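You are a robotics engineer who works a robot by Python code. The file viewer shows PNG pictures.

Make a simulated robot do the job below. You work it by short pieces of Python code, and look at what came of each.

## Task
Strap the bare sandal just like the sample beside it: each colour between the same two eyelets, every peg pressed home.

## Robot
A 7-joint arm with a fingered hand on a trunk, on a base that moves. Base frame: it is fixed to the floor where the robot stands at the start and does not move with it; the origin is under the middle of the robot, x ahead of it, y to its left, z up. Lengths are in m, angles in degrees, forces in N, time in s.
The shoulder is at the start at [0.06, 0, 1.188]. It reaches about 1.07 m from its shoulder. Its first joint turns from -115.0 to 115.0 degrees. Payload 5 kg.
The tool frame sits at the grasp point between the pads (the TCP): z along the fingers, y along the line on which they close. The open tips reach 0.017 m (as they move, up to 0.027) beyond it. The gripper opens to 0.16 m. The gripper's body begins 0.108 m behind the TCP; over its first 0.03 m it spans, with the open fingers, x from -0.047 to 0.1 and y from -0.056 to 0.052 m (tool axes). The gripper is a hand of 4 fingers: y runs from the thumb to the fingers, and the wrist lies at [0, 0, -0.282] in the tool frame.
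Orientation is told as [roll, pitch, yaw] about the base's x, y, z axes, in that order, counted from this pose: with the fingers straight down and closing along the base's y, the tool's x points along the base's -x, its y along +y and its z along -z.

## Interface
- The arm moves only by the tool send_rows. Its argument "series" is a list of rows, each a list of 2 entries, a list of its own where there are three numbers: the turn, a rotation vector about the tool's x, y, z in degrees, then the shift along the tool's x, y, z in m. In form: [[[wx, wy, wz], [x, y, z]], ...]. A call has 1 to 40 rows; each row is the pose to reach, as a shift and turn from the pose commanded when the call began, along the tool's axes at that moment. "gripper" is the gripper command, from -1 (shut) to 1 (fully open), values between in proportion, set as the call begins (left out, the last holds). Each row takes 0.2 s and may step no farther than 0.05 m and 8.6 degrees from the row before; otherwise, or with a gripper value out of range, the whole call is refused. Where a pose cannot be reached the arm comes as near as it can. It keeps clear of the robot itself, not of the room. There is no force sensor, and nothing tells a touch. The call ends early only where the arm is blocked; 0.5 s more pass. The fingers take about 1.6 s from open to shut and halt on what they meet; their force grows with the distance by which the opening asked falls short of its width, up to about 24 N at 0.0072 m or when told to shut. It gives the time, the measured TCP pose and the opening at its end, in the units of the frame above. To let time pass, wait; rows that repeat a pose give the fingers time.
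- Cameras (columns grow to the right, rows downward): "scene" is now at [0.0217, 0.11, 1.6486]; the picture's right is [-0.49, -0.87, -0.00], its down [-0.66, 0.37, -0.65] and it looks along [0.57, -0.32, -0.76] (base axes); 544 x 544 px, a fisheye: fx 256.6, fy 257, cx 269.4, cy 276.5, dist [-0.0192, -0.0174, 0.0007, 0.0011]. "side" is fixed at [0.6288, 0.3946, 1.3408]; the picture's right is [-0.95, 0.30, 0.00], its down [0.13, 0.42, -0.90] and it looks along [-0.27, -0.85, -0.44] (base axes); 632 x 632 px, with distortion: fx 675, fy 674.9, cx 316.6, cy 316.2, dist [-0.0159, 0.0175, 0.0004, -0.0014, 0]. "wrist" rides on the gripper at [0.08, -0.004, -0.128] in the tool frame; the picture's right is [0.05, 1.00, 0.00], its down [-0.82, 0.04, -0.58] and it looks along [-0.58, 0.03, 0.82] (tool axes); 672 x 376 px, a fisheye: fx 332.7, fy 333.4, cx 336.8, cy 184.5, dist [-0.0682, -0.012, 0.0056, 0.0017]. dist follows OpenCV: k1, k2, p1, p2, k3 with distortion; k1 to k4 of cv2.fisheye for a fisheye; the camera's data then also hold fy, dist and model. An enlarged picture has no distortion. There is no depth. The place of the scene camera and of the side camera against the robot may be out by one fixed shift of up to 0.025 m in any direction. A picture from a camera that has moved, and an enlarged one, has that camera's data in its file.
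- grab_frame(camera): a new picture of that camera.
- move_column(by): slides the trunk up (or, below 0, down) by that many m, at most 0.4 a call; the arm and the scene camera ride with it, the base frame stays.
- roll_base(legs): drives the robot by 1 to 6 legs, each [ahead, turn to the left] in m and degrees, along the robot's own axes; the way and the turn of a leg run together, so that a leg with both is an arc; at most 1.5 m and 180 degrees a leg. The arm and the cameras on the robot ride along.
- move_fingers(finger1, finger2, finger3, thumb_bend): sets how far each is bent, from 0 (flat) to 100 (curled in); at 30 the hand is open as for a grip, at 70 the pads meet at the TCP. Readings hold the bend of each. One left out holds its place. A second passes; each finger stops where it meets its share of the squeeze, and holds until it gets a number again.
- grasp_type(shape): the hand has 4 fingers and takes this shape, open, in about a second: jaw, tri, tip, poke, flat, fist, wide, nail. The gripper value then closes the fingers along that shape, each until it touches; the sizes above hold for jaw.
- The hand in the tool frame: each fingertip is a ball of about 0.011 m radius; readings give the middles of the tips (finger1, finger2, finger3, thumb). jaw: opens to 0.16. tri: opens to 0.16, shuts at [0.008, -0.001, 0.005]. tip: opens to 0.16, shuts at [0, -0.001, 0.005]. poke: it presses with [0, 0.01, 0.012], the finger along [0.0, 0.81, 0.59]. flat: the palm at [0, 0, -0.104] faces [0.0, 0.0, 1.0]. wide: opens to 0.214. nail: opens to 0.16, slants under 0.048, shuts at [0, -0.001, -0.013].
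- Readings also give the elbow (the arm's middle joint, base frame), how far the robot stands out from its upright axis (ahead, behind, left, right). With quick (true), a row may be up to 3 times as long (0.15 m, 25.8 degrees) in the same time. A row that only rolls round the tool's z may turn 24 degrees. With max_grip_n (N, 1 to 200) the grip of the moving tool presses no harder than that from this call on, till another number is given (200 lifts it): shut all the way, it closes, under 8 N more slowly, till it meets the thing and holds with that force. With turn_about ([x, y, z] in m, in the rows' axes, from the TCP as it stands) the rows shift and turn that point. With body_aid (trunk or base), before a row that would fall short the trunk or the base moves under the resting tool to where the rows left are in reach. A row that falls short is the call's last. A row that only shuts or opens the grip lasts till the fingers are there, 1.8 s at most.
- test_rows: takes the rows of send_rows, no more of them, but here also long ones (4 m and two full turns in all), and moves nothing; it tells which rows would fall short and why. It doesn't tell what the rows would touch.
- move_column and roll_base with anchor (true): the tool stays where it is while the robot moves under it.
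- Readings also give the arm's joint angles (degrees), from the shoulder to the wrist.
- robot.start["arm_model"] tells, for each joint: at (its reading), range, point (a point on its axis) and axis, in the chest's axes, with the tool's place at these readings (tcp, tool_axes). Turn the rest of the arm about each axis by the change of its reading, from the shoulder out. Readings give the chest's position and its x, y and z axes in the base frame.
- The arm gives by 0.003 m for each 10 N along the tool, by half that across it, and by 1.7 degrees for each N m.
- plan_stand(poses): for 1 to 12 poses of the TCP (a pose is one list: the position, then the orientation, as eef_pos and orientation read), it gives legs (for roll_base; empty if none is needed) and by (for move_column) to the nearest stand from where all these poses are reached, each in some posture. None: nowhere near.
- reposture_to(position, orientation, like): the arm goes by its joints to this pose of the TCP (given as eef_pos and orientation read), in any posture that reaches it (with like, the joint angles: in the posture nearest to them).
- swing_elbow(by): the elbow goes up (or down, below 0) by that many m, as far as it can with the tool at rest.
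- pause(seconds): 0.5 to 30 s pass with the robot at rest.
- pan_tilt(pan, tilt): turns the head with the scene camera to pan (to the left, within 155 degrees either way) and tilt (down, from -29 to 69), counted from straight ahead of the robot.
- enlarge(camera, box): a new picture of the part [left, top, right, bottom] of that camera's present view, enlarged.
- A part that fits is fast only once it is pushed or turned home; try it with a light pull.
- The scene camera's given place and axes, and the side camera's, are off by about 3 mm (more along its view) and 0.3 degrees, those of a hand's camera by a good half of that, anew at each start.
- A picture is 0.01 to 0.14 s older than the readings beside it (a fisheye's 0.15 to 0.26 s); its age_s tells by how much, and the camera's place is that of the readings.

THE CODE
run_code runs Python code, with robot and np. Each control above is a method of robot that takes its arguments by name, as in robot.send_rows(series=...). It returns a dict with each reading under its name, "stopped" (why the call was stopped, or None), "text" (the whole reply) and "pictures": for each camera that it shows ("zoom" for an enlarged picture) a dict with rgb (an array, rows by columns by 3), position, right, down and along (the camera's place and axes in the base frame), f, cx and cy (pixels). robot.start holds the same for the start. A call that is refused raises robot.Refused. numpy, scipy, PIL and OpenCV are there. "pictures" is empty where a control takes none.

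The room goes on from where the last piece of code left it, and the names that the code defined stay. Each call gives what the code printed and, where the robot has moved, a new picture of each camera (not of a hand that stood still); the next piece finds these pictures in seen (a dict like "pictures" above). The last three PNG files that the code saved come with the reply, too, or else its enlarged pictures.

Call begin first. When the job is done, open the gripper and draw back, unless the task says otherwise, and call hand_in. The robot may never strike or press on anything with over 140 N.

Request:
begin()

```text
The code runs in /workdir/runs/start0.
time: 0.0
eef_pos: [-0.0039, -0.6039, 1.0862]
orientation: [-0.1, 0.0, 0.1]
finger_gap: 0.16
shape: jaw
bend: [30.0, 30.0, 30.0, 30.0]
fingertips: [[0.0301, 0.0899, 0.0073], [0.0003, 0.09, 0.0072], [-0.0301, 0.0899, 0.0082], [-0.0008, -0.0928, 0.0033]]
joint angles: [67.9, 37.5, -42.4, 83.6, 2.7, 81.7, 132.8]
elbow: [0.1314, -0.2512, 1.4776]
trunk travel left (down, up): [-0.797, 0.193]
robot x, y, heading: [-0.0007, -0.0007, -0.2]
stands out: [0.302, 0.302, 0.345, 0.713]
chest position: [-0.0006, -0.0008, 1.1873]
chest axes: [[1.0, 0.0, 0.0], [0.0, 1.0, 0.0002], [0.0, -0.0002, 1.0]]
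head pan, tilt: [-29.5, 49.4]
at 0 s; pictures: scene, wrist, side
```

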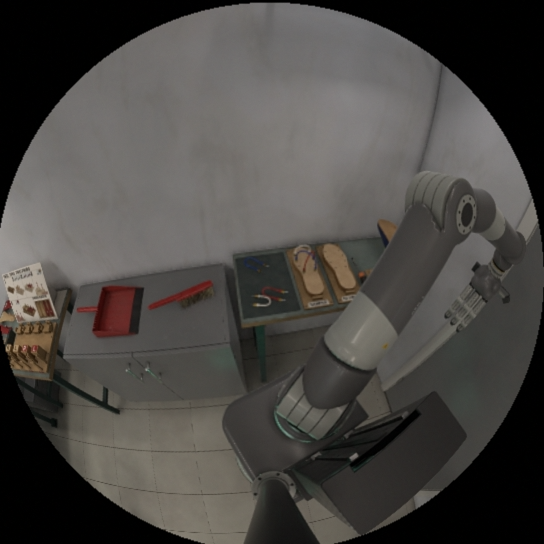

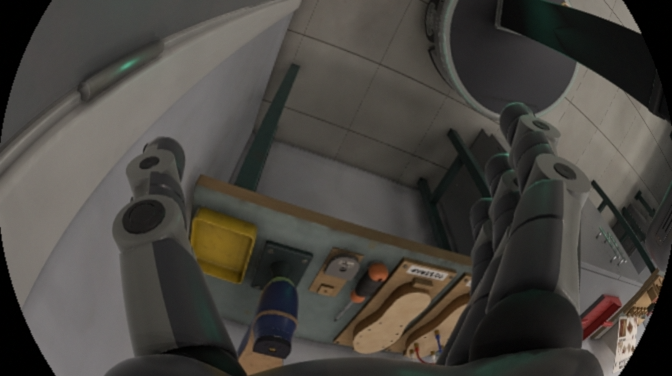

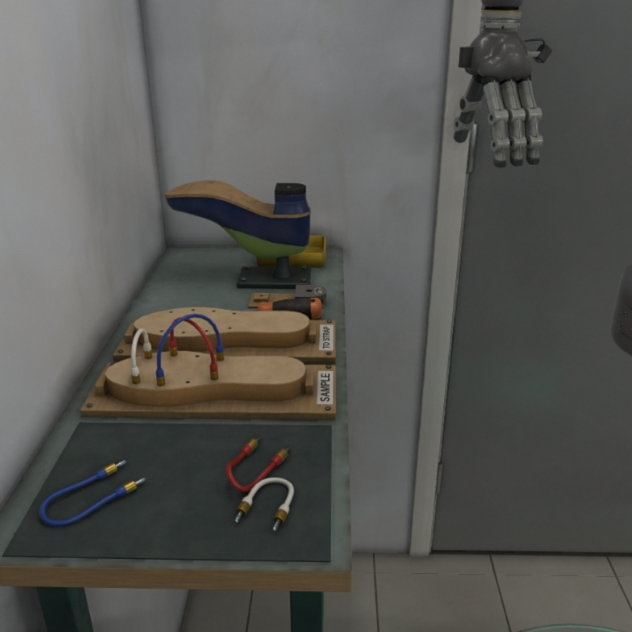

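```python
import pprint, os
print(robot.start.keys())
pprint.pprint({k:v for k,v in robot.start.items() if k not in('pictures','text')})
for k,v in robot.start['pictures'].items():
    print(k,{a:b for a,b in v.items() if a!='rgb'})
from PIL import Image
r=robot.enlarge(camera='side',box=[80,280,350,430])
print(r['text']); z=r['pictures']['zoom']; print({a:b for a,b in z.items() if a!='rgb'}, z['rgb'].shape)
Image.fromarray(z['rgb']).save('a.png')
r=robot.enlarge(camera='side',box=[20,410,330,570])
Image.fromarray(r['pictures']['zoom']['rgb']).save('b.png')
r=robot.enlarge(camera='scene',box=[230,220,380,330])
Image.fromarray(r['pictures']['zoom']['rgb']).save('c.png')
print(os.getcwd())
```

```text
dict_keys(['stopped', 'text', 'time', 'eef_pos', 'orientation', 'finger_gap', 'shape', 'bend', 'fingertips', 'joint angles', 'elbow', 'trunk travel left (down, up)', 'robot x, y, heading', 'stands out', 'chest position', 'chest axes', 'head pan, tilt', 'pictures', 'arm_model'])
{'arm_model': {'at': [67.9, 37.49, -42.39, 83.57, 2.68, 81.72, 132.85],
               'axis': [[0.0, -0.0002, -1.0],
                        [0.9265, 0.3763, -0.0001],
                        [0.229, -0.5637, 0.7936],
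                        [0.8856, -0.2178, -0.4102],
                        [-0.3759, -0.8549, -0.3577],
                        [0.5891, -0.635, -0.4997],
                        [0.0001, -0.0006, -1.0]],
               'point': [[0.06, 0.0002, -0.0999],
                         [0.06, 0.0002, 0.0001],
                         [0.0866, -0.0652, 0.0922],
                         [0.1326, -0.2494, 0.2893],
                         [0.0961, -0.3756, 0.2775],
                         [-0.0044, -0.6041, 0.1819],
                         [-0.0044, -0.6041, 0.1119]],
               'range': [[-112.0, 112.0],
                         [-18.0, 155.0],
                         [-147.0, 147.0],
                         [2.0, 147.0],
                         [-164.0, 164.0],
                         [-164.0, 164.0],
                         [-172.0, 172.0]],
               'slides': [False, False, False, False, False, False, False],
               'tcp': [-0.0043, -0.6043, -0.0998],
               'tool_axes': [[-1.0, -0.0002, -0.0001],
                             [-0.0002, 1.0, -0.0006],
                             [0.0001, -0.0006, -1.0]]},
 'bend': [30.0, 30.0, 30.0, 30.0],
 'chest axes': [[1.0, 0.0, 0.0], [0.0, 1.0, 0.0002], [0.0, -0.0002, 1.0]],
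 'chest position': [-0.0006, -0.0008, 1.1873],
 'eef_pos': [-0.0039, -0.6039, 1.0862],
 'elbow': [0.1314, -0.2512, 1.4776],
 'finger_gap': 0.16,
 'fingertips': [[0.0301, 0.0899, 0.0073],
                [0.0003, 0.09, 0.0072],
                [-0.0301, 0.0899, 0.0082],
                [-0.0008, -0.0928, 0.0033]],
 'head pan, tilt': [-29.5, 49.4],
 'joint angles': [67.9, 37.5, -42.4, 83.6, 2.7, 81.7, 132.8],
 'orientation': [-0.1, 0.0, 0.1],
 'robot x, y, heading': [-0.0007, -0.0007, -0.2],
 'shape': 'jaw',
 'stands out': [0.302, 0.302, 0.345, 0.713],
 'stopped': None,
 'time': 0.0,
 'trunk travel left (down, up)': [-0.797, 0.193]}
scene {'position': array([0.0217, 0.11  , 1.6486]), 'right': array([-4.928e-01, -8.701e-01, -1.000e-04]), 'down': array([-0.6605,  0.3742, -0.651 ]), 'along': array([ 0.5665, -0.3207, -0.7591]), 'f': 256.6, 'cx': 269.4, 'cy': 276.5, 'fy': 257.0, 'dist': array([-0.0192, -0.0174,  0.0007,  0.0011]), 'model': 'fisheye', 'age_s': 0.166}
wrist {'position': array([-0.0826, -0.6083,  1.2177]), 'right': array([-5.280e-02,  9.987e-01, -7.000e-04]), 'down': array([0.8155, 0.0435, 0.577 ]), 'along': array([ 0.5763,  0.0299, -0.8167]), 'f': 332.7, 'cx': 336.8, 'cy': 184.5, 'fy': 333.4, 'dist': array([-0.0682, -0.012 ,  0.0056,  0.0017]), 'model': 'fisheye', 'age_s': 0.24}
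side {'position': array([0.6288, 0.3946, 1.3408]), 'right': array([-0.9526,  0.3043,  0.    ]), 'down': array([ 0.1348,  0.4217, -0.8966]), 'along': array([-0.2729, -0.8541, -0.4427]), 'f': 675.0, 'cx': 316.6, 'cy': 316.2, 'fy': 674.9, 'dist': array([-0.0159,  0.0175,  0.0004, -0.0014,  0.    ]), 'model': 'radial', 'age_s': 0.021}
2.34 times; it has an f, cx and cy of its own
{'position': array([0.6288, 0.3946, 1.3408]), 'right': array([-0.9526,  0.3043,  0.    ]), 'down': array([ 0.1348,  0.4217, -0.8966]), 'along': array([-0.2729, -0.8541, -0.4427]), 'f': 1579.5, 'cx': 553.7, 'cy': 225.0, 'age_s': 0.021} (632, 632, 3)
/workdir/runs/start0
at 0 s; pictures: a.png, b.png, c.png
```

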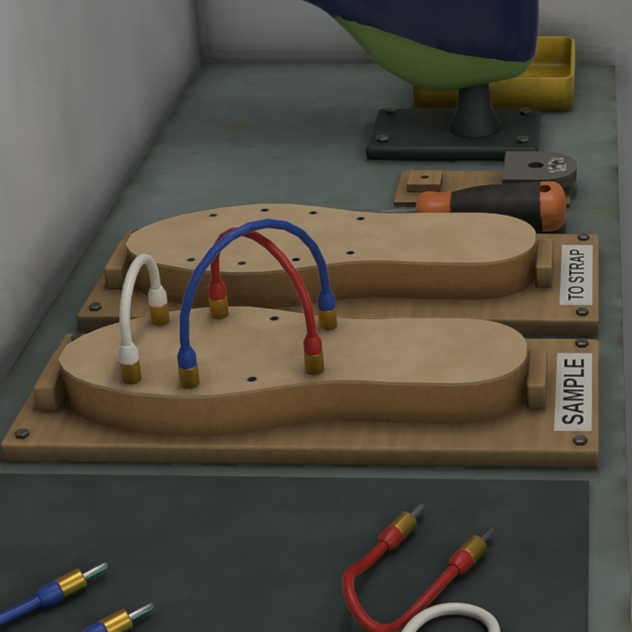

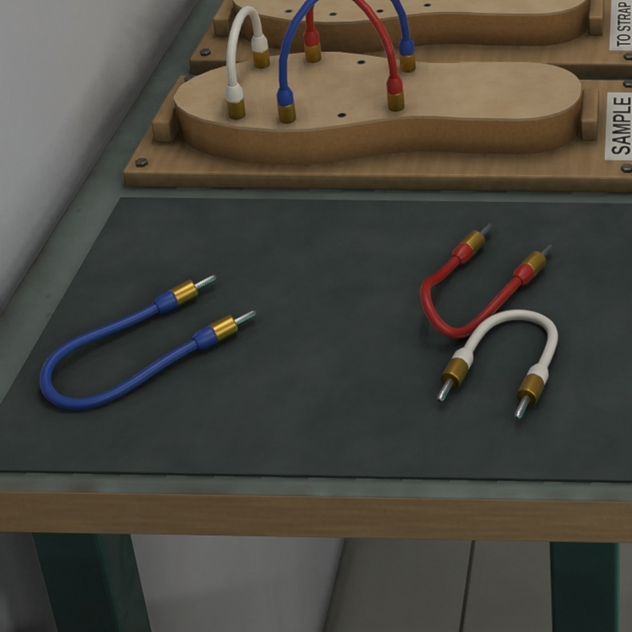

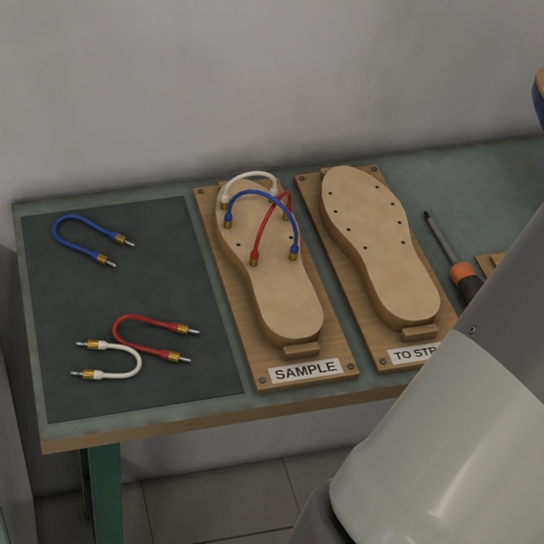

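```python
import cv2, pickle
from scipy.spatial.transform import Rotation as Rot
np.set_printoptions(precision=4,suppress=True,linewidth=160)
def zoom(cam,cx,cy,half,name=None):
    if cam=='wrist':
        box=[cx-half,cy-half*376/672,cx+half,cy+half*376/672]
    else: box=[cx-half,cy-half,cx+half,cy+half]
    r=robot.enlarge(camera=cam,box=[int(round(b)) for b in box])
    z=r['pictures']['zoom']
    if name: Image.fromarray(z['rgb']).save(name)
    return z
def ray(c,u,v):
    fy=c.get('fy',c['f'])
    K=np.array([[c['f'],0,c['cx']],[0,fy,c['cy']],[0,0,1.]])
    p=np.array([[[u,v]]],float)
    if c.get('model')=='fisheye':
        n=cv2.fisheye.undistortPoints(p,K,np.array(c['dist'],float))[0,0]
    elif 'dist' in c and c['dist'] is not None:
        n=cv2.undistortPoints(p,K,np.array(c['dist'],float))[0,0]
    else: n=np.array([(u-c['cx'])/c['f'],(v-c['cy'])/fy])
    d=n[0]*np.array(c['right'])+n[1]*np.array(c['down'])+np.array(c['along'])
    return np.array(c['position'],float),d/np.linalg.norm(d)
def proj(c,P):
    P=np.atleast_2d(P)-np.array(c['position'])
    Q=P@np.array([c['right'],c['down'],c['along']]).T
    fy=c.get('fy',c['f'])
    K=np.array([[c['f'],0,c['cx']],[0,fy,c['cy']],[0,0,1.]])
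    if c.get('model')=='fisheye':
        return cv2.fisheye.projectPoints(Q[None].astype(float),np.zeros(3),np.zeros(3),K,np.array(c['dist'],float))[0][0].squeeze()
    elif 'dist' in c and c['dist'] is not None:
        return cv2.projectPoints(Q.astype(float),np.zeros(3),np.zeros(3),K,np.array(c['dist'],float))[0][:,0].squeeze()
    return np.c_[c['f']*Q[:,0]/Q[:,2]+c['cx'],fy*Q[:,1]/Q[:,2]+c['cy']].squeeze()
def tri(rays):
    A=np.zeros((3,3));b=np.zeros(3)
    for o,d in rays:
        M=np.eye(3)-np.outer(d,d);A+=M;b+=M@o
    P=np.linalg.solve(A,b)
    return P,[np.linalg.norm(np.cross(P-o,d)) for o,d in rays]
def onz(c,u,v,z):
    o,d=ray(c,u,v); return o+d*(z-o[2])/d[2]
zs1=zoom('side',182,350,58,'a.png')
zc1=zoom('scene',322,268,45,'b.png')
zc2=zoom('scene',265,282,40,'c.png')
for z in (zs1,zc1,zc2): print({a:b for a,b in z.items() if a!='rgb'})
```

```text
{'position': array([0.6288, 0.3946, 1.3408]), 'right': array([-0.9526,  0.3043,  0.    ]), 'down': array([ 0.1348,  0.4217, -0.8966]), 'along': array([-0.2729, -0.8541, -0.4427]), 'f': 3675.3, 'cx': 1048.8, 'cy': 131.7, 'age_s': 0.021}
{'position': array([0.0217, 0.11  , 1.6486]), 'right': array([-0.4928, -0.8701, -0.0001]), 'down': array([-0.6605,  0.3742, -0.651 ]), 'along': array([ 0.5665, -0.3207, -0.7591]), 'f': 1437.4, 'cx': -42.9, 'cy': 324.1, 'age_s': 0.166}
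{'position': array([0.0217, 0.11  , 1.6486]), 'right': array([-0.4928, -0.8701, -0.0001]), 'down': array([-0.6605,  0.3742, -0.651 ]), 'along': array([ 0.5665, -0.3207, -0.7591]), 'f': 1710.9, 'cx': 302.3, 'cy': 233.7, 'age_s': 0.166}
at 0 s; pictures: a.png, b.png, c.png
```

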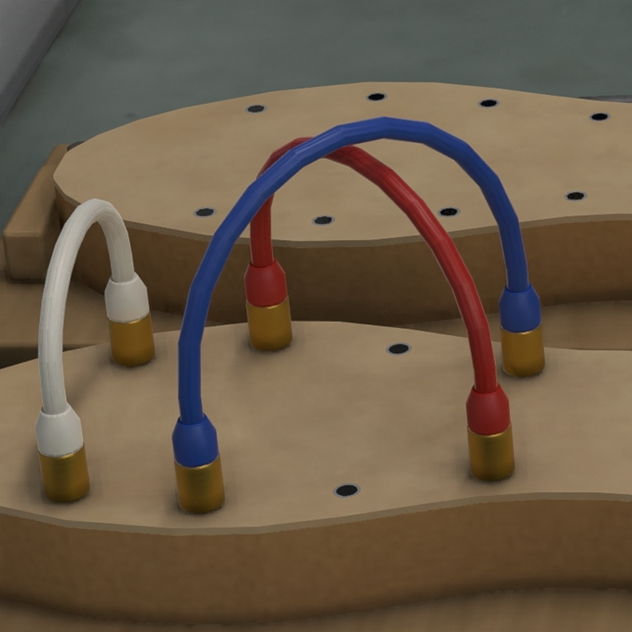

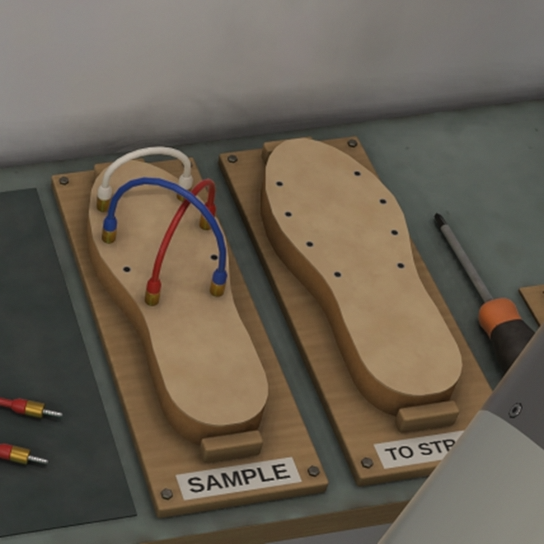

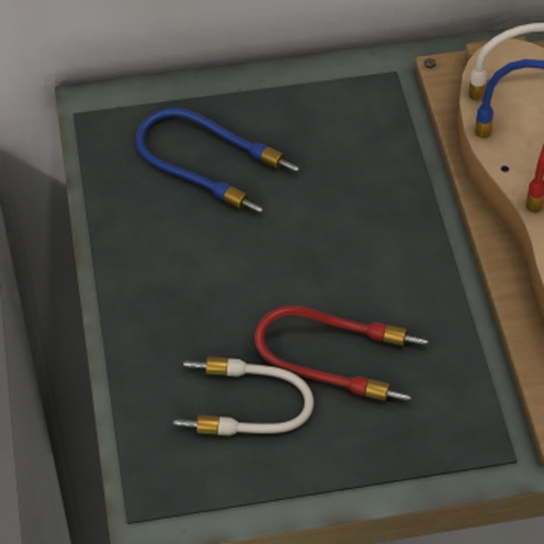

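```python
S=dict(L1=(204,212),L2=(323,220),L3=(449,211),L4=(575,196),R1=(256,108),R2=(376,97),R3=(489,103),R4=(599,117),sL3=(346,490),sR3=(399,349))
C=dict(L1=(279,183),L2=(288,214),L3=(310,244),L4=(338,274),R1=(357,173),R2=(383,201),R3=(394,232),R4=(401,265),sL3=(127,269),sR3=(214,257))
for k in S:
    P,e=tri([ray(zs1,*S[k]),ray(zc1,*C[k])]);print(k,P,np.round(e,4))
zs2=zoom('side',262,482,55,'a.png')
zs3=zoom('side',92,492,58,'b.png')
```

```text
L1 [ 0.5811 -0.4834  0.8991] [0.0021 0.0021]
L2 [ 0.552  -0.4691  0.899 ] [0.0019 0.0019]
L3 [ 0.52   -0.4639  0.8991] [0.0018 0.0018]
L4 [ 0.487  -0.4626  0.899 ] [0.0018 0.0018]
R1 [ 0.5607 -0.5411  0.8994] [0.0019 0.0019]
R2 [ 0.528  -0.5386  0.8991] [0.0019 0.0019]
R3 [ 0.499  -0.524   0.8997] [0.0019 0.0019]
R4 [ 0.4716 -0.507   0.8992] [0.0019 0.0019]
sL3 [ 0.5649 -0.3358  0.8983] [0.002 0.002]
sR3 [ 0.5436 -0.3961  0.8988] [0.002 0.002]
at 0 s; pictures: a.png, b.png
```

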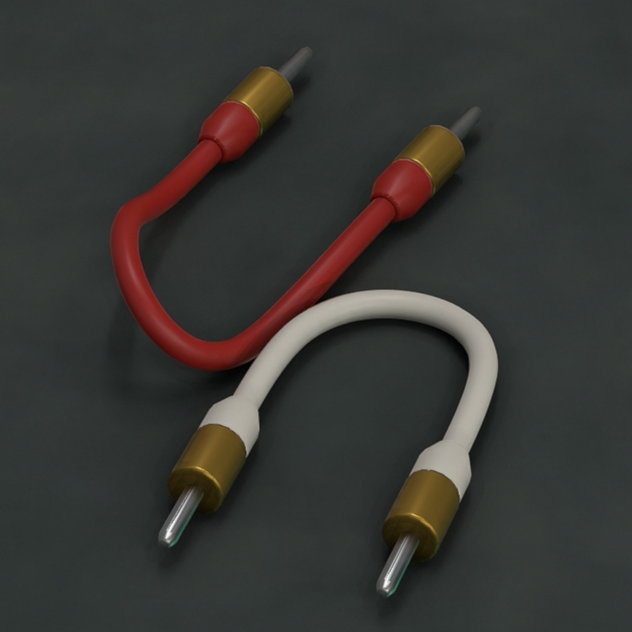

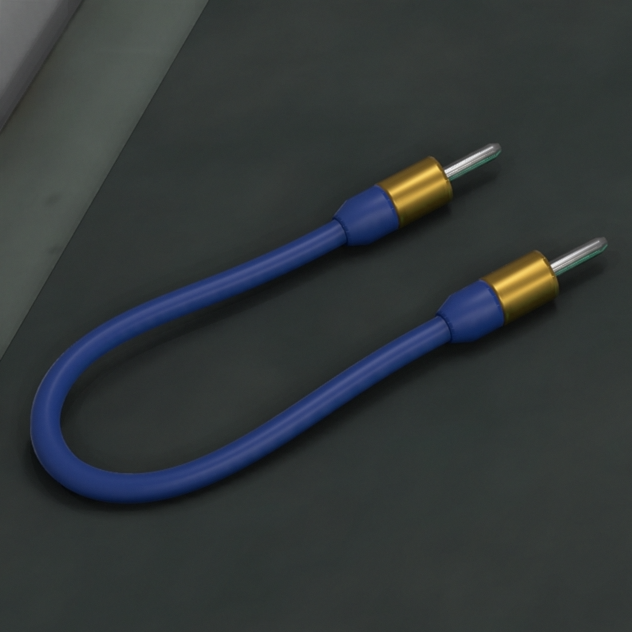

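```python
pts=dict(rA_tip=(zs2,(308,50),(427,342)),rB_tip=(zs2,(477,110),(410,398)),
 rA_back=(zs2,(212,147),(368,329)),rB_back=(zs2,(385,205),(350,384)),
 wA_tip=(zs2,(165,541),(183,364)),wB_tip=(zs2,(383,592),(174,423)),
 wA_back=(zs2,(243,403),(245,368)),wB_back=(zs2,(452,448),(237,427)),
 bA_tip=(zs3,(498,149),(298,169)),bB_tip=(zs3,(605,243),(262,210)),
 bA_back=(zs3,(339,232),(252,147)),bB_back=(zs3,(443,328),(214,187)))
PP={}
for k,(z,a,b) in pts.items():
    P,e=tri([ray(z,*a),ray(zc2,*b)]);PP[k]=P;print(k,P,np.round(e,4))
for k in ['rA','rB','wA','wB','bA','bB']:
    d=PP[k+'_tip']-PP[k+'_back'];print(k,np.linalg.norm(d),np.degrees(np.arctan2(d[1],d[0])))
s0=robot.start['pictures']['side']
for n,p in dict(tabNL=(351,571),tabfar=(343,249),tabfarwall=(166,249),matA=(4,556),matB=(330,561),matC=(332,426),matD=(78,423)).items():
    print(n,onz(s0,*p,0.865))
```

```text
rA_tip [ 0.4961 -0.2395  0.8688] [0.002 0.002]
rB_tip [ 0.4685 -0.211   0.8679] [0.002 0.002]
rA_back [ 0.5212 -0.2155  0.8679] [0.002 0.002]
rB_back [ 0.4933 -0.1871  0.8681] [0.0016 0.0016]
wA_tip [ 0.5518 -0.1122  0.8674] [0.0019 0.0019]
wB_tip [ 0.519  -0.0899  0.8667] [0.0019 0.0019]
wA_back [ 0.5316 -0.1411  0.8682] [0.0019 0.0019]
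wB_back [ 0.4989 -0.1185  0.868 ] [0.0017 0.0017]
bA_tip [ 0.6496 -0.242   0.8671] [0.0025 0.0025]
bB_tip [ 0.6314 -0.2065  0.8664] [0.0026 0.0026]
bA_back [ 0.6813 -0.2267  0.8658] [0.0025 0.0025]
bB_back [ 0.6628 -0.1901  0.8665] [0.0022 0.0022]
rA 0.03474975693279188 -136.25727187787882
rB 0.0344361207122367 -136.0587336169815
wA 0.03524148204215235 55.05261629089355
wB 0.03497550330666401 54.90492519685665
bA 0.03521489809373085 -154.20921215888626
bB 0.03543349619309998 -152.42069972374694
tabNL [ 0.464  -0.0187  0.865 ]
tabfar [ 0.1931 -0.7959  0.865 ]
tabfarwall [ 0.5294 -0.9034  0.865 ]
matA [ 0.7641 -0.1333  0.865 ]
matB [ 0.4783 -0.0356  0.865 ]
matC [ 0.4083 -0.2347  0.865 ]
matD [ 0.6982 -0.3337  0.865 ]
at 0 s; pictures: none, as the robot has not moved
```

```python
R0=np.diag([-1.,1,-1])
def ori2R(o): return Rot.from_euler('xyz',o,degrees=True).as_matrix()@R0
def R2ori(R): return Rot.from_matrix(R@R0).as_euler('xyz',degrees=True)
class St: pass
st=St(); st.last=robot.start; st.p=np.array(robot.start['eef_pos']); st.R=ori2R(robot.start['orientation'])
def meas(r=None):
    r=r or st.last
    return np.array(r['eef_pos']),ori2R(r['orientation'])
def sync():
    st.p,st.R=meas()
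def show(r=None):
    r=r or st.last
    print('t',r['time'],'pos',r['eef_pos'],'ori',r['orientation'],'gap',r['finger_gap'],'q',r['joint angles'],'stopped',r['stopped'])
def mkrows(wps,step=0.03,astep=6,p0=None,Rs=None):
    p0=st.p if p0 is None else p0; Rs=st.R if Rs is None else Rs
    out=[];p,R=p0,Rs
    for (p1,R1) in wps:
        p1=np.array(p1,float); R1=R if R1 is None else R1
        rv=Rot.from_matrix(R.T@R1).as_rotvec()
        n=max(1,int(np.ceil(max(np.linalg.norm(p1-p)/step,np.degrees(np.linalg.norm(rv))/astep)-1e-9)))
        for i in range(1,n+1):
            s=i/n
            out.append((p+(p1-p)*s,R@Rot.from_rotvec(rv*s).as_matrix()))
        p,R=p1,R1
    return out
def rel(poses):
    return [[np.degrees(Rot.from_matrix(st.R.T@R).as_rotvec()).tolist(),(st.R.T@(p-st.p)).tolist()] for p,R in poses]
def run(poses,**kw):
    r=None
    for i in range(0,len(poses),40):
        ch=poses[i:i+40]
        r=robot.send_rows(series=rel(ch),**kw); st.last=r
        if r['stopped']:
            print('STOPPED',r['text']); sync(); return r
        st.p,st.R=ch[-1]
    return r
def go(p,R=None,step=0.03,astep=6,hold=0,**kw):
    ps=mkrows([(p,R)],step,astep); ps+= [ps[-1]]*hold
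    return run(ps,**kw)
def test(wps):
    ps=mkrows(wps,0.2,20)
    r=robot.test_rows(series=rel(ps)); return r
def grip(g,n=1,**kw):
    return run([(st.p,st.R)]*n,gripper=g,**kw)
TY=-19.0
U=np.array([np.cos(np.radians(TY)),np.sin(np.radians(TY)),0]);V=np.array([-U[1],U[0],0]);Z=np.array([0,0,1.])
tgt=(np.array([0.42,-0.40,1.10]),ori2R([0,0,TY]))
print(test([tgt])['text'])
r=go(*tgt); print(r['text']); print(r['pictures'].keys())
r=robot.grasp_type(shape='nail'); st.last=r; print(r['text'])
```

```text
every row is in reach
fingertips at the last pose, as now bent (base frame): [[0.421, -0.306, 1.095], [0.449, -0.316, 1.095], [0.478, -0.326, 1.095], [0.39, -0.488, 1.098]]
time: 3.7
eef_pos: [0.4196, -0.4009, 1.102]
orientation: [0.1, 0.1, -18.9]
finger_gap: 0.16
shape: jaw
bend: [30.0, 30.0, 30.0, 30.0]
fingertips: [[0.0299, 0.0904, 0.0059], [-0.0004, 0.0901, 0.0058], [-0.0298, 0.0899, 0.0054], [-0.0008, -0.0928, 0.0033]]
joint angles: [-5.5, 60.9, -92.0, 97.5, 26.7, 107.0, 162.9]
elbow: [0.4013, -0.0069, 1.3795]
joints allow a turn about the tool's z of: [50.0, -360.0]
trunk travel left (down, up): [-0.797, 0.193]
robot x, y, heading: [-0.0007, -0.0007, -0.2]
stands out: [0.498, 0.302, 0.345, 0.507]
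chest position: [-0.0007, -0.0007, 1.1873]
chest axes: [[1.0, 0.0, 0.0001], [0.0, 1.0, 0.0001], [-0.0001, -0.0001, 1.0]]
head pan, tilt: [-29.5, 49.4]
dict_keys([])
time: 4.6
eef_pos: [0.4186, -0.402, 1.1014]
orientation: [0.2, 0.1, -18.9]
finger_gap: 0.16
shape: nail
bend: [4.0, 30.0, 3.0, 25.0]
fingertips: [[0.0298, 0.1227, -0.0131], [-0.0004, 0.0901, 0.0058], [-0.0297, 0.1229, -0.0132], [-0.0004, -0.0932, 0.0045]]
joint angles: [-5.4, 60.8, -91.9, 97.6, 26.7, 106.9, 162.9]
elbow: [0.3984, -0.0055, 1.3816]
trunk travel left (down, up): [-0.797, 0.193]
robot x, y, heading: [-0.0007, -0.0007, -0.2]
stands out: [0.503, 0.302, 0.345, 0.508]
chest position: [-0.0005, -0.0007, 1.1873]
chest axes: [[1.0, 0.0, -0.0001], [0.0, 1.0, 0.0001], [0.0001, -0.0001, 1.0]]
head pan, tilt: [-29.5, 49.4]
at 5 s; pictures: scene, wrist, side
```

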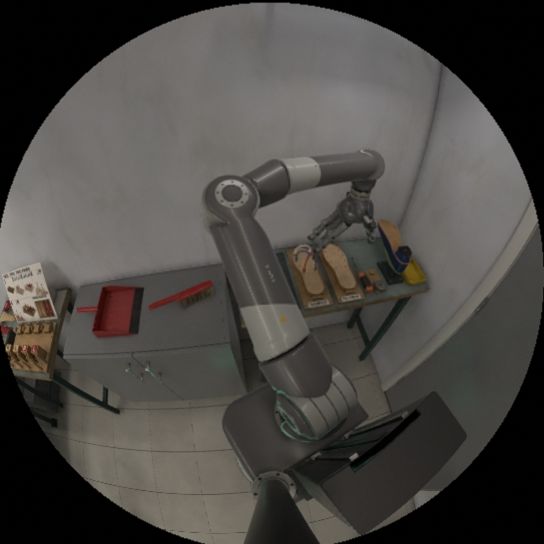

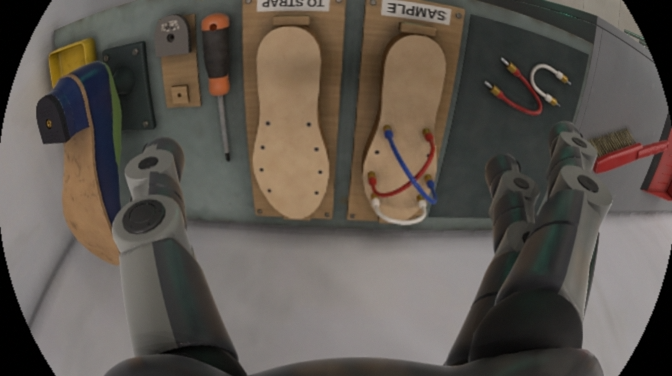

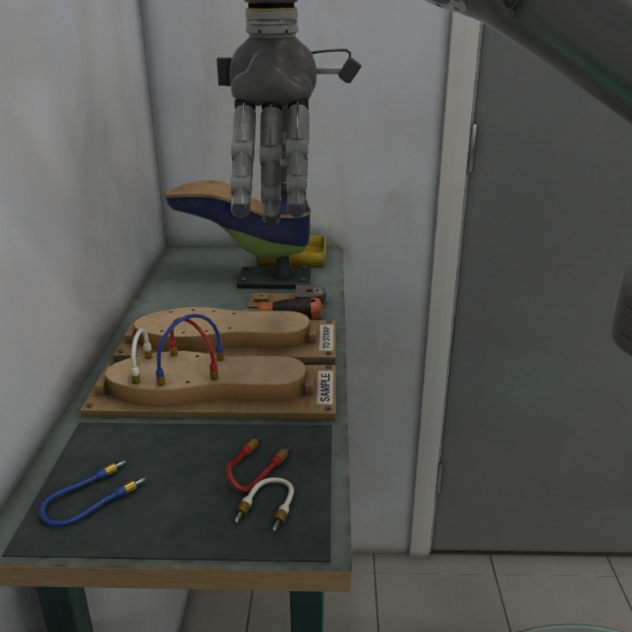

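```python
zw1=zoom('wrist',290,150,90,'a.png'); print({a:b for a,b in zw1.items() if a!='rgb'})
for g in (-0.5,-0.75,-0.875,-1):
    r=grip(g,2,max_grip_n=5); print(g,r['finger_gap'],r['bend'],r['fingertips'],r['eef_pos'],r['orientation'])
z=zoom('wrist',336,170,100,'b.png')
z=zoom('side',272,180,70,'c.png')
```

```text
{'position': array([ 0.3431, -0.3784,  1.2295]), 'right': array([0.2757, 0.9613, 0.0022]), 'down': array([ 0.7844, -0.2263,  0.5774]), 'along': array([ 0.5555, -0.1574, -0.8165]), 'f': 1138.6, 'cx': 518.8, 'cy': 467.4, 'age_s': 0.217}
-0.5 0.0393 [8.0, 64.0, 5.0, 50.0] [[0.03, 0.1144, -0.0065], [-0.0002, 0.0313, -0.012], [-0.0301, 0.1193, -0.0113], [0.0001, -0.0325, -0.0135]] [0.4186, -0.402, 1.1013] [0.1, 0.1, -18.9]
-0.75 0.0205 [2.0, 71.0, 1.0, 55.0] [[0.0303, 0.125, -0.0153], [0.0002, 0.0203, -0.0121], [-0.0297, 0.1263, -0.0145], [-0.0003, -0.0241, -0.0138]] [0.4186, -0.402, 1.1013] [0.1, 0.1, -18.9]
-0.875 0.0099 [2.0, 73.0, 3.0, 58.0] [[0.03, 0.1232, -0.0131], [-0.0004, 0.0146, -0.0119], [-0.031, 0.1212, -0.0118], [-0.0002, -0.0186, -0.0139]] [0.4186, -0.402, 1.1013] [0.1, 0.1, -18.9]
-1 0.0001 [10.0, 75.0, 10.0, 85.0] [[0.0303, 0.1138, -0.0063], [-0.0002, 0.0083, -0.0122], [-0.0303, 0.1158, -0.0084], [0.0003, -0.0112, -0.0144]] [0.4186, -0.402, 1.1013] [0.1, 0.1, -18.9]
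at 13 s; pictures: scene, wrist, side, a.png, b.png, c.png
```

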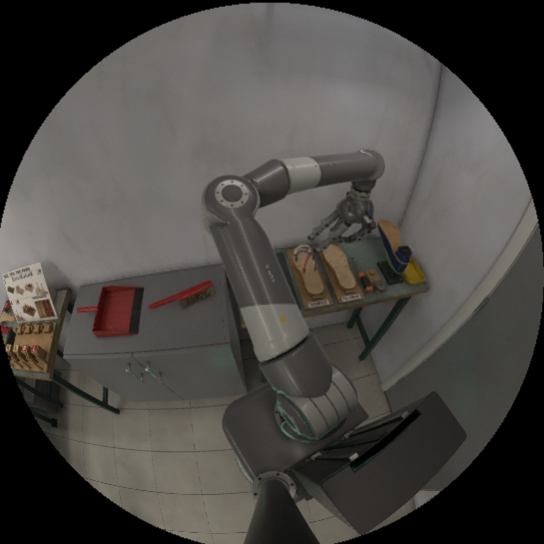

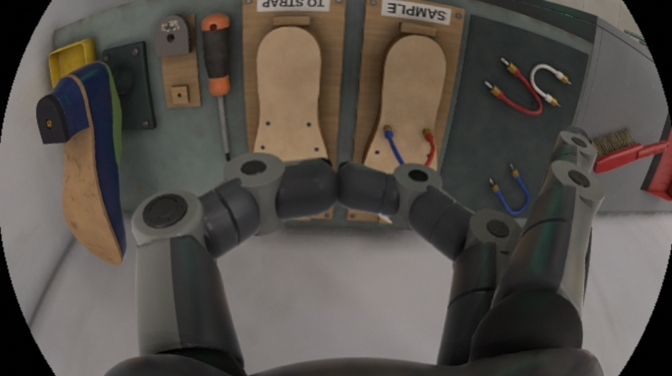

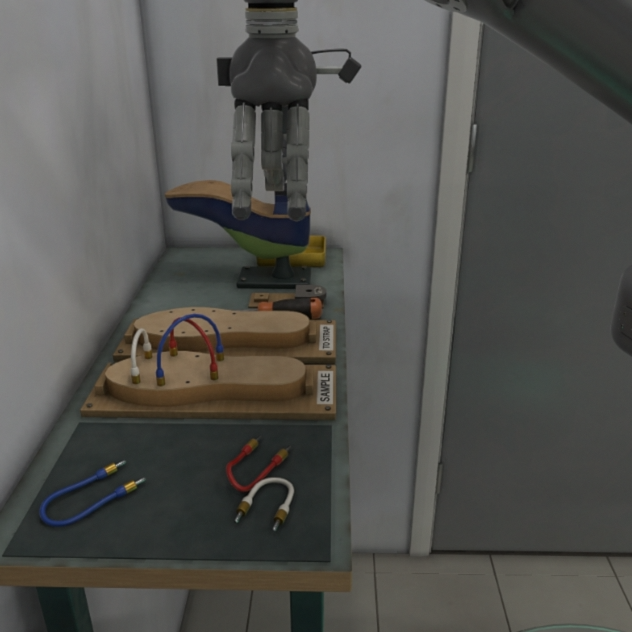

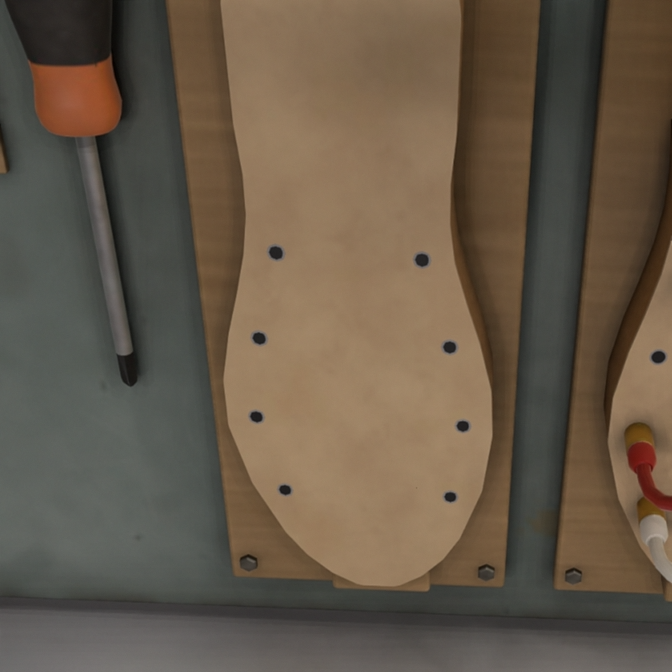

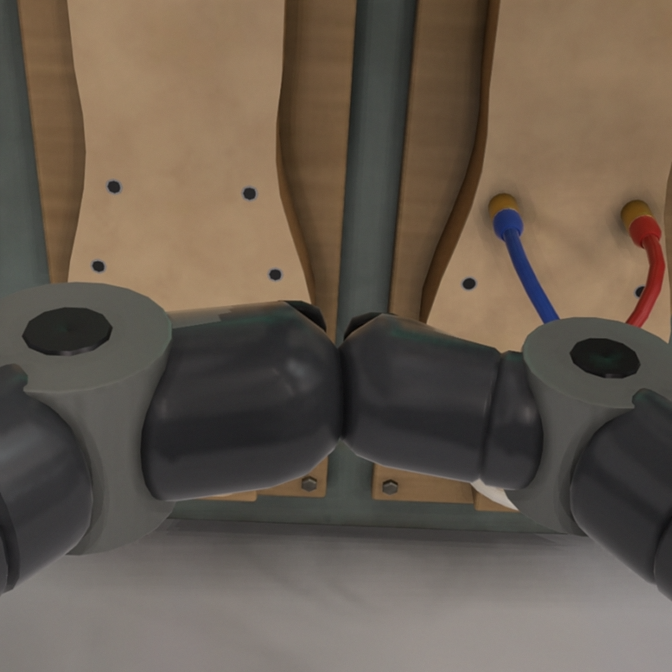

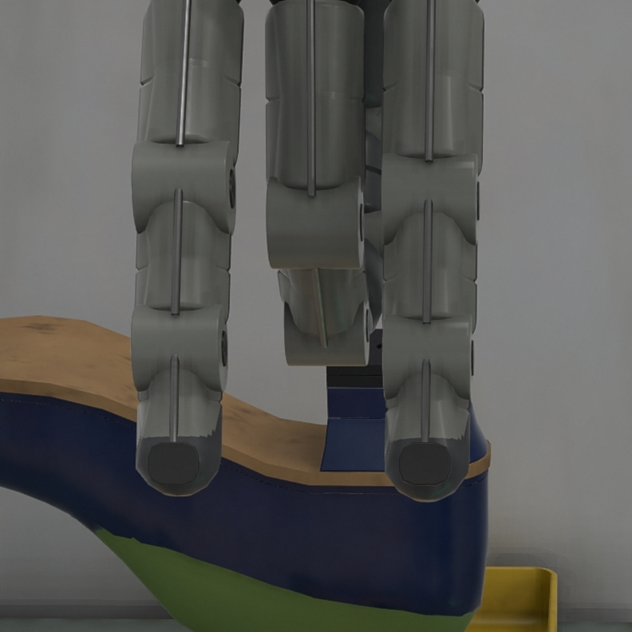

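```python
W=dict(L1=(450,496),L2=(462,426),L3=(449,347),L4=(421,260),R1=(285,490),R2=(256,416),R3=(259,338),R4=(276,253))
for k in W:
    P,e=tri([ray(zs1,*S[k]),ray(zc1,*C[k])]); o,d=ray(zw1,*W[k]); print(k,P,onz(zw1,*W[k],P[2])-P)
r=go([0.45,-0.25,1.08],ori2R([0,0,71]),gripper=-0.875); show()
print(r['fingertips'])
s0=robot.start['pictures']['side']
uv=proj(s0,meas()[0]); print(uv)
z=zoom('side',uv[0],uv[1]-20,55,'a.png')
z=zoom('side',uv[0],uv[1]-60,150,'b.png')
```

```text
L1 [ 0.5811 -0.4834  0.8991] [-0.0079  0.0139  0.    ]
L2 [ 0.552  -0.4691  0.899 ] [-0.0064  0.0129  0.    ]
L3 [ 0.52   -0.4639  0.8991] [-0.0053  0.0131  0.    ]
L4 [ 0.487  -0.4626  0.899 ] [-0.0045  0.0129  0.    ]
R1 [ 0.5607 -0.5411  0.8994] [-0.0067  0.0155  0.    ]
R2 [ 0.528  -0.5386  0.8991] [-0.006   0.0156  0.    ]
R3 [ 0.499  -0.524   0.8997] [-0.0051  0.0144  0.    ]
R4 [ 0.4716 -0.507   0.8992] [-0.004   0.0145  0.    ]
t 16.1 pos [0.4503, -0.252, 1.0815] ori [0.0, 0.0, 70.8] gap 0.0085 q [-30.7, 40.8, -84.2, 113.1, 20.7, 81.5, 105.0] stopped None
[[0.0298, 0.1238, -0.0139], [-0.0001, 0.015, -0.0118], [-0.0295, 0.1254, -0.0155], [-0.0004, -0.0179, -0.0139]]
[291.3946 255.6329]
at 16 s; pictures: scene, wrist, side, a.png, b.png
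```

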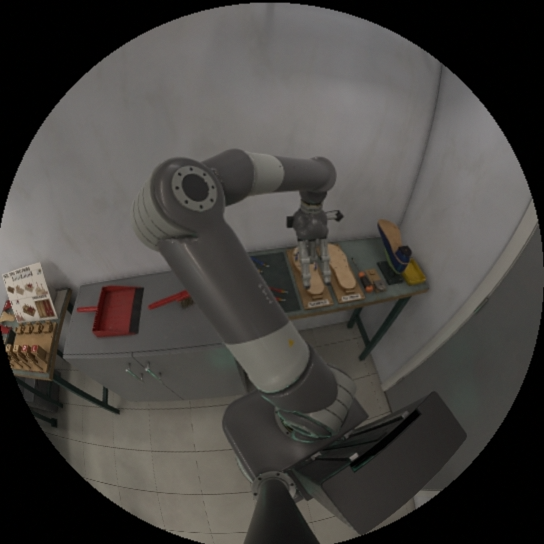

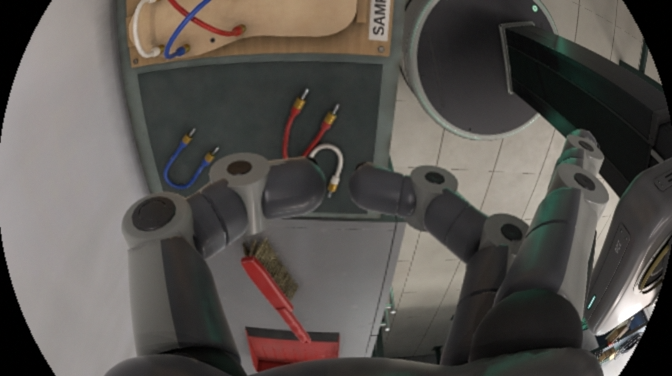

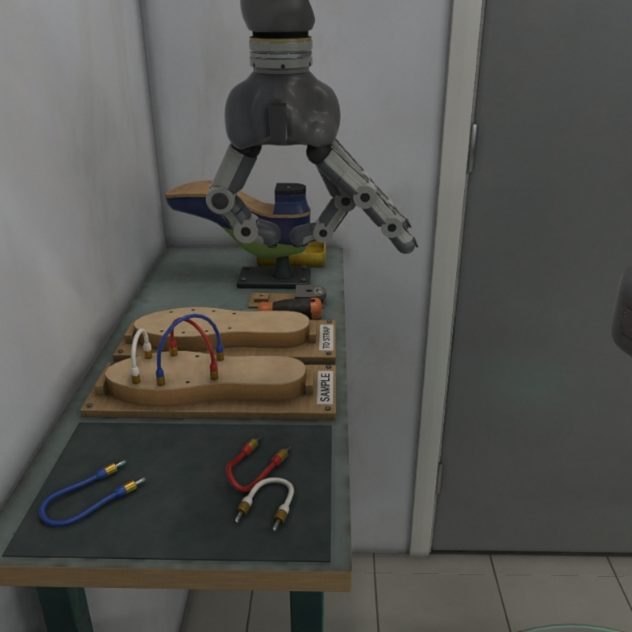

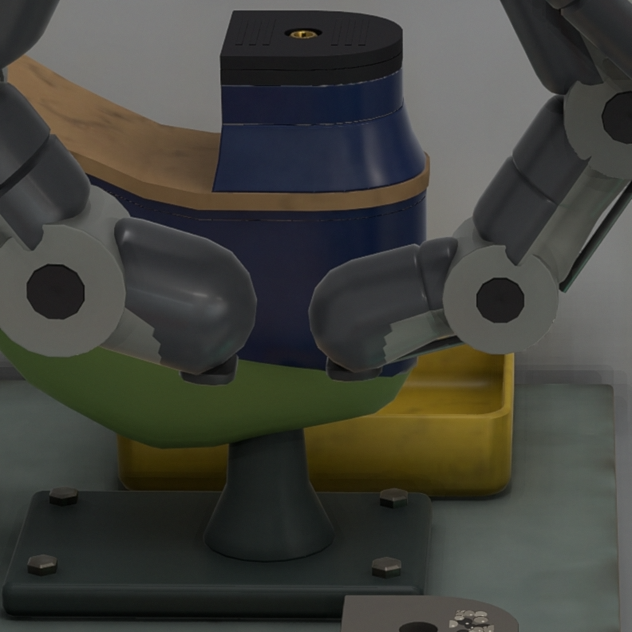

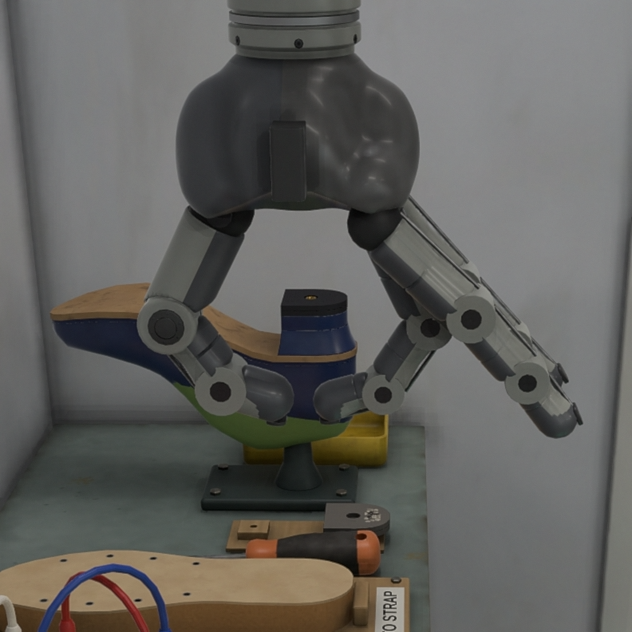

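```python
def tile(ims,name,cols=None,size=None):
    ims=[i['rgb'] if isinstance(i,dict) else i for i in ims]
    h=size or max(i.shape[0] for i in ims)
    ims=[cv2.resize(i,(int(i.shape[1]*h/i.shape[0]),h),interpolation=cv2.INTER_AREA) if i.shape[0]!=h else i for i in ims]
    Image.fromarray(np.hstack(ims)).save(name)
def bright(z,g=0.6):
    a=z['rgb'] if isinstance(z,dict) else z
    return (255*(a/255.)**g).astype(np.uint8)
r=go([0.47,-0.20,1.16],None,gripper=0.5)
r=robot.grasp_type(shape='tip'); st.last=r
r=grip(-0.875,3); print('tip',r['finger_gap'],r['bend'],r['fingertips'])
uv=proj(s0,meas()[0])+[-10,-5]; print(uv)
a=zoom('side',uv[0],uv[1],55); b=zoom('side',uv[0],uv[1]-40,150); c=zoom('wrist',336,150,100)
tile([bright(a),bright(b),bright(c)],'a.png',size=560)
r=robot.move_fingers(finger1=100,finger3=100); st.last=r; print('curl',r['finger_gap'],r['bend'],r['fingertips'],r['shape'])
a=zoom('side',uv[0],uv[1],55); b=zoom('side',uv[0],uv[1]-40,150); c=zoom('wrist',336,150,200)
tile([bright(a),bright(b),bright(c)],'b.png',size=560)
r=robot.grasp_type(shape='tri'); st.last=r
r=grip(-0.875,3); print('tri',r['finger_gap'],r['bend'],r['fingertips'])
a=zoom('side',uv[0],uv[1],55); b=zoom('side',uv[0],uv[1]-40,150); c=zoom('wrist',336,150,100)
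tile([bright(a),bright(b),bright(c)],'c.png',size=560)
```

```text
tip 0.0098 [2.0, 68.0, 2.0, 67.0] [[0.0298, 0.1238, -0.0139], [-0.0002, 0.0142, 0.0058], [-0.0298, 0.124, -0.0144], [0.0001, -0.0182, 0.0045]]
[275.17   193.1314]
curl 0.1131 [16.0, 68.0, 13.0, 67.0] [[0.03, 0.107, -0.0001], [-0.0002, 0.0142, 0.0058], [-0.0298, 0.1111, -0.0044], [0.0001, -0.0182, 0.0045]] fingers
tri 0.0091 [68.0, 68.0, 1.0, 68.0] [[0.03, 0.0151, 0.0061], [-0.001, 0.0156, 0.0065], [-0.0302, 0.1244, -0.0151], [-0.0005, -0.0183, 0.0044]]
at 29 s; pictures: scene, wrist, side, a.png, b.png, c.png
```

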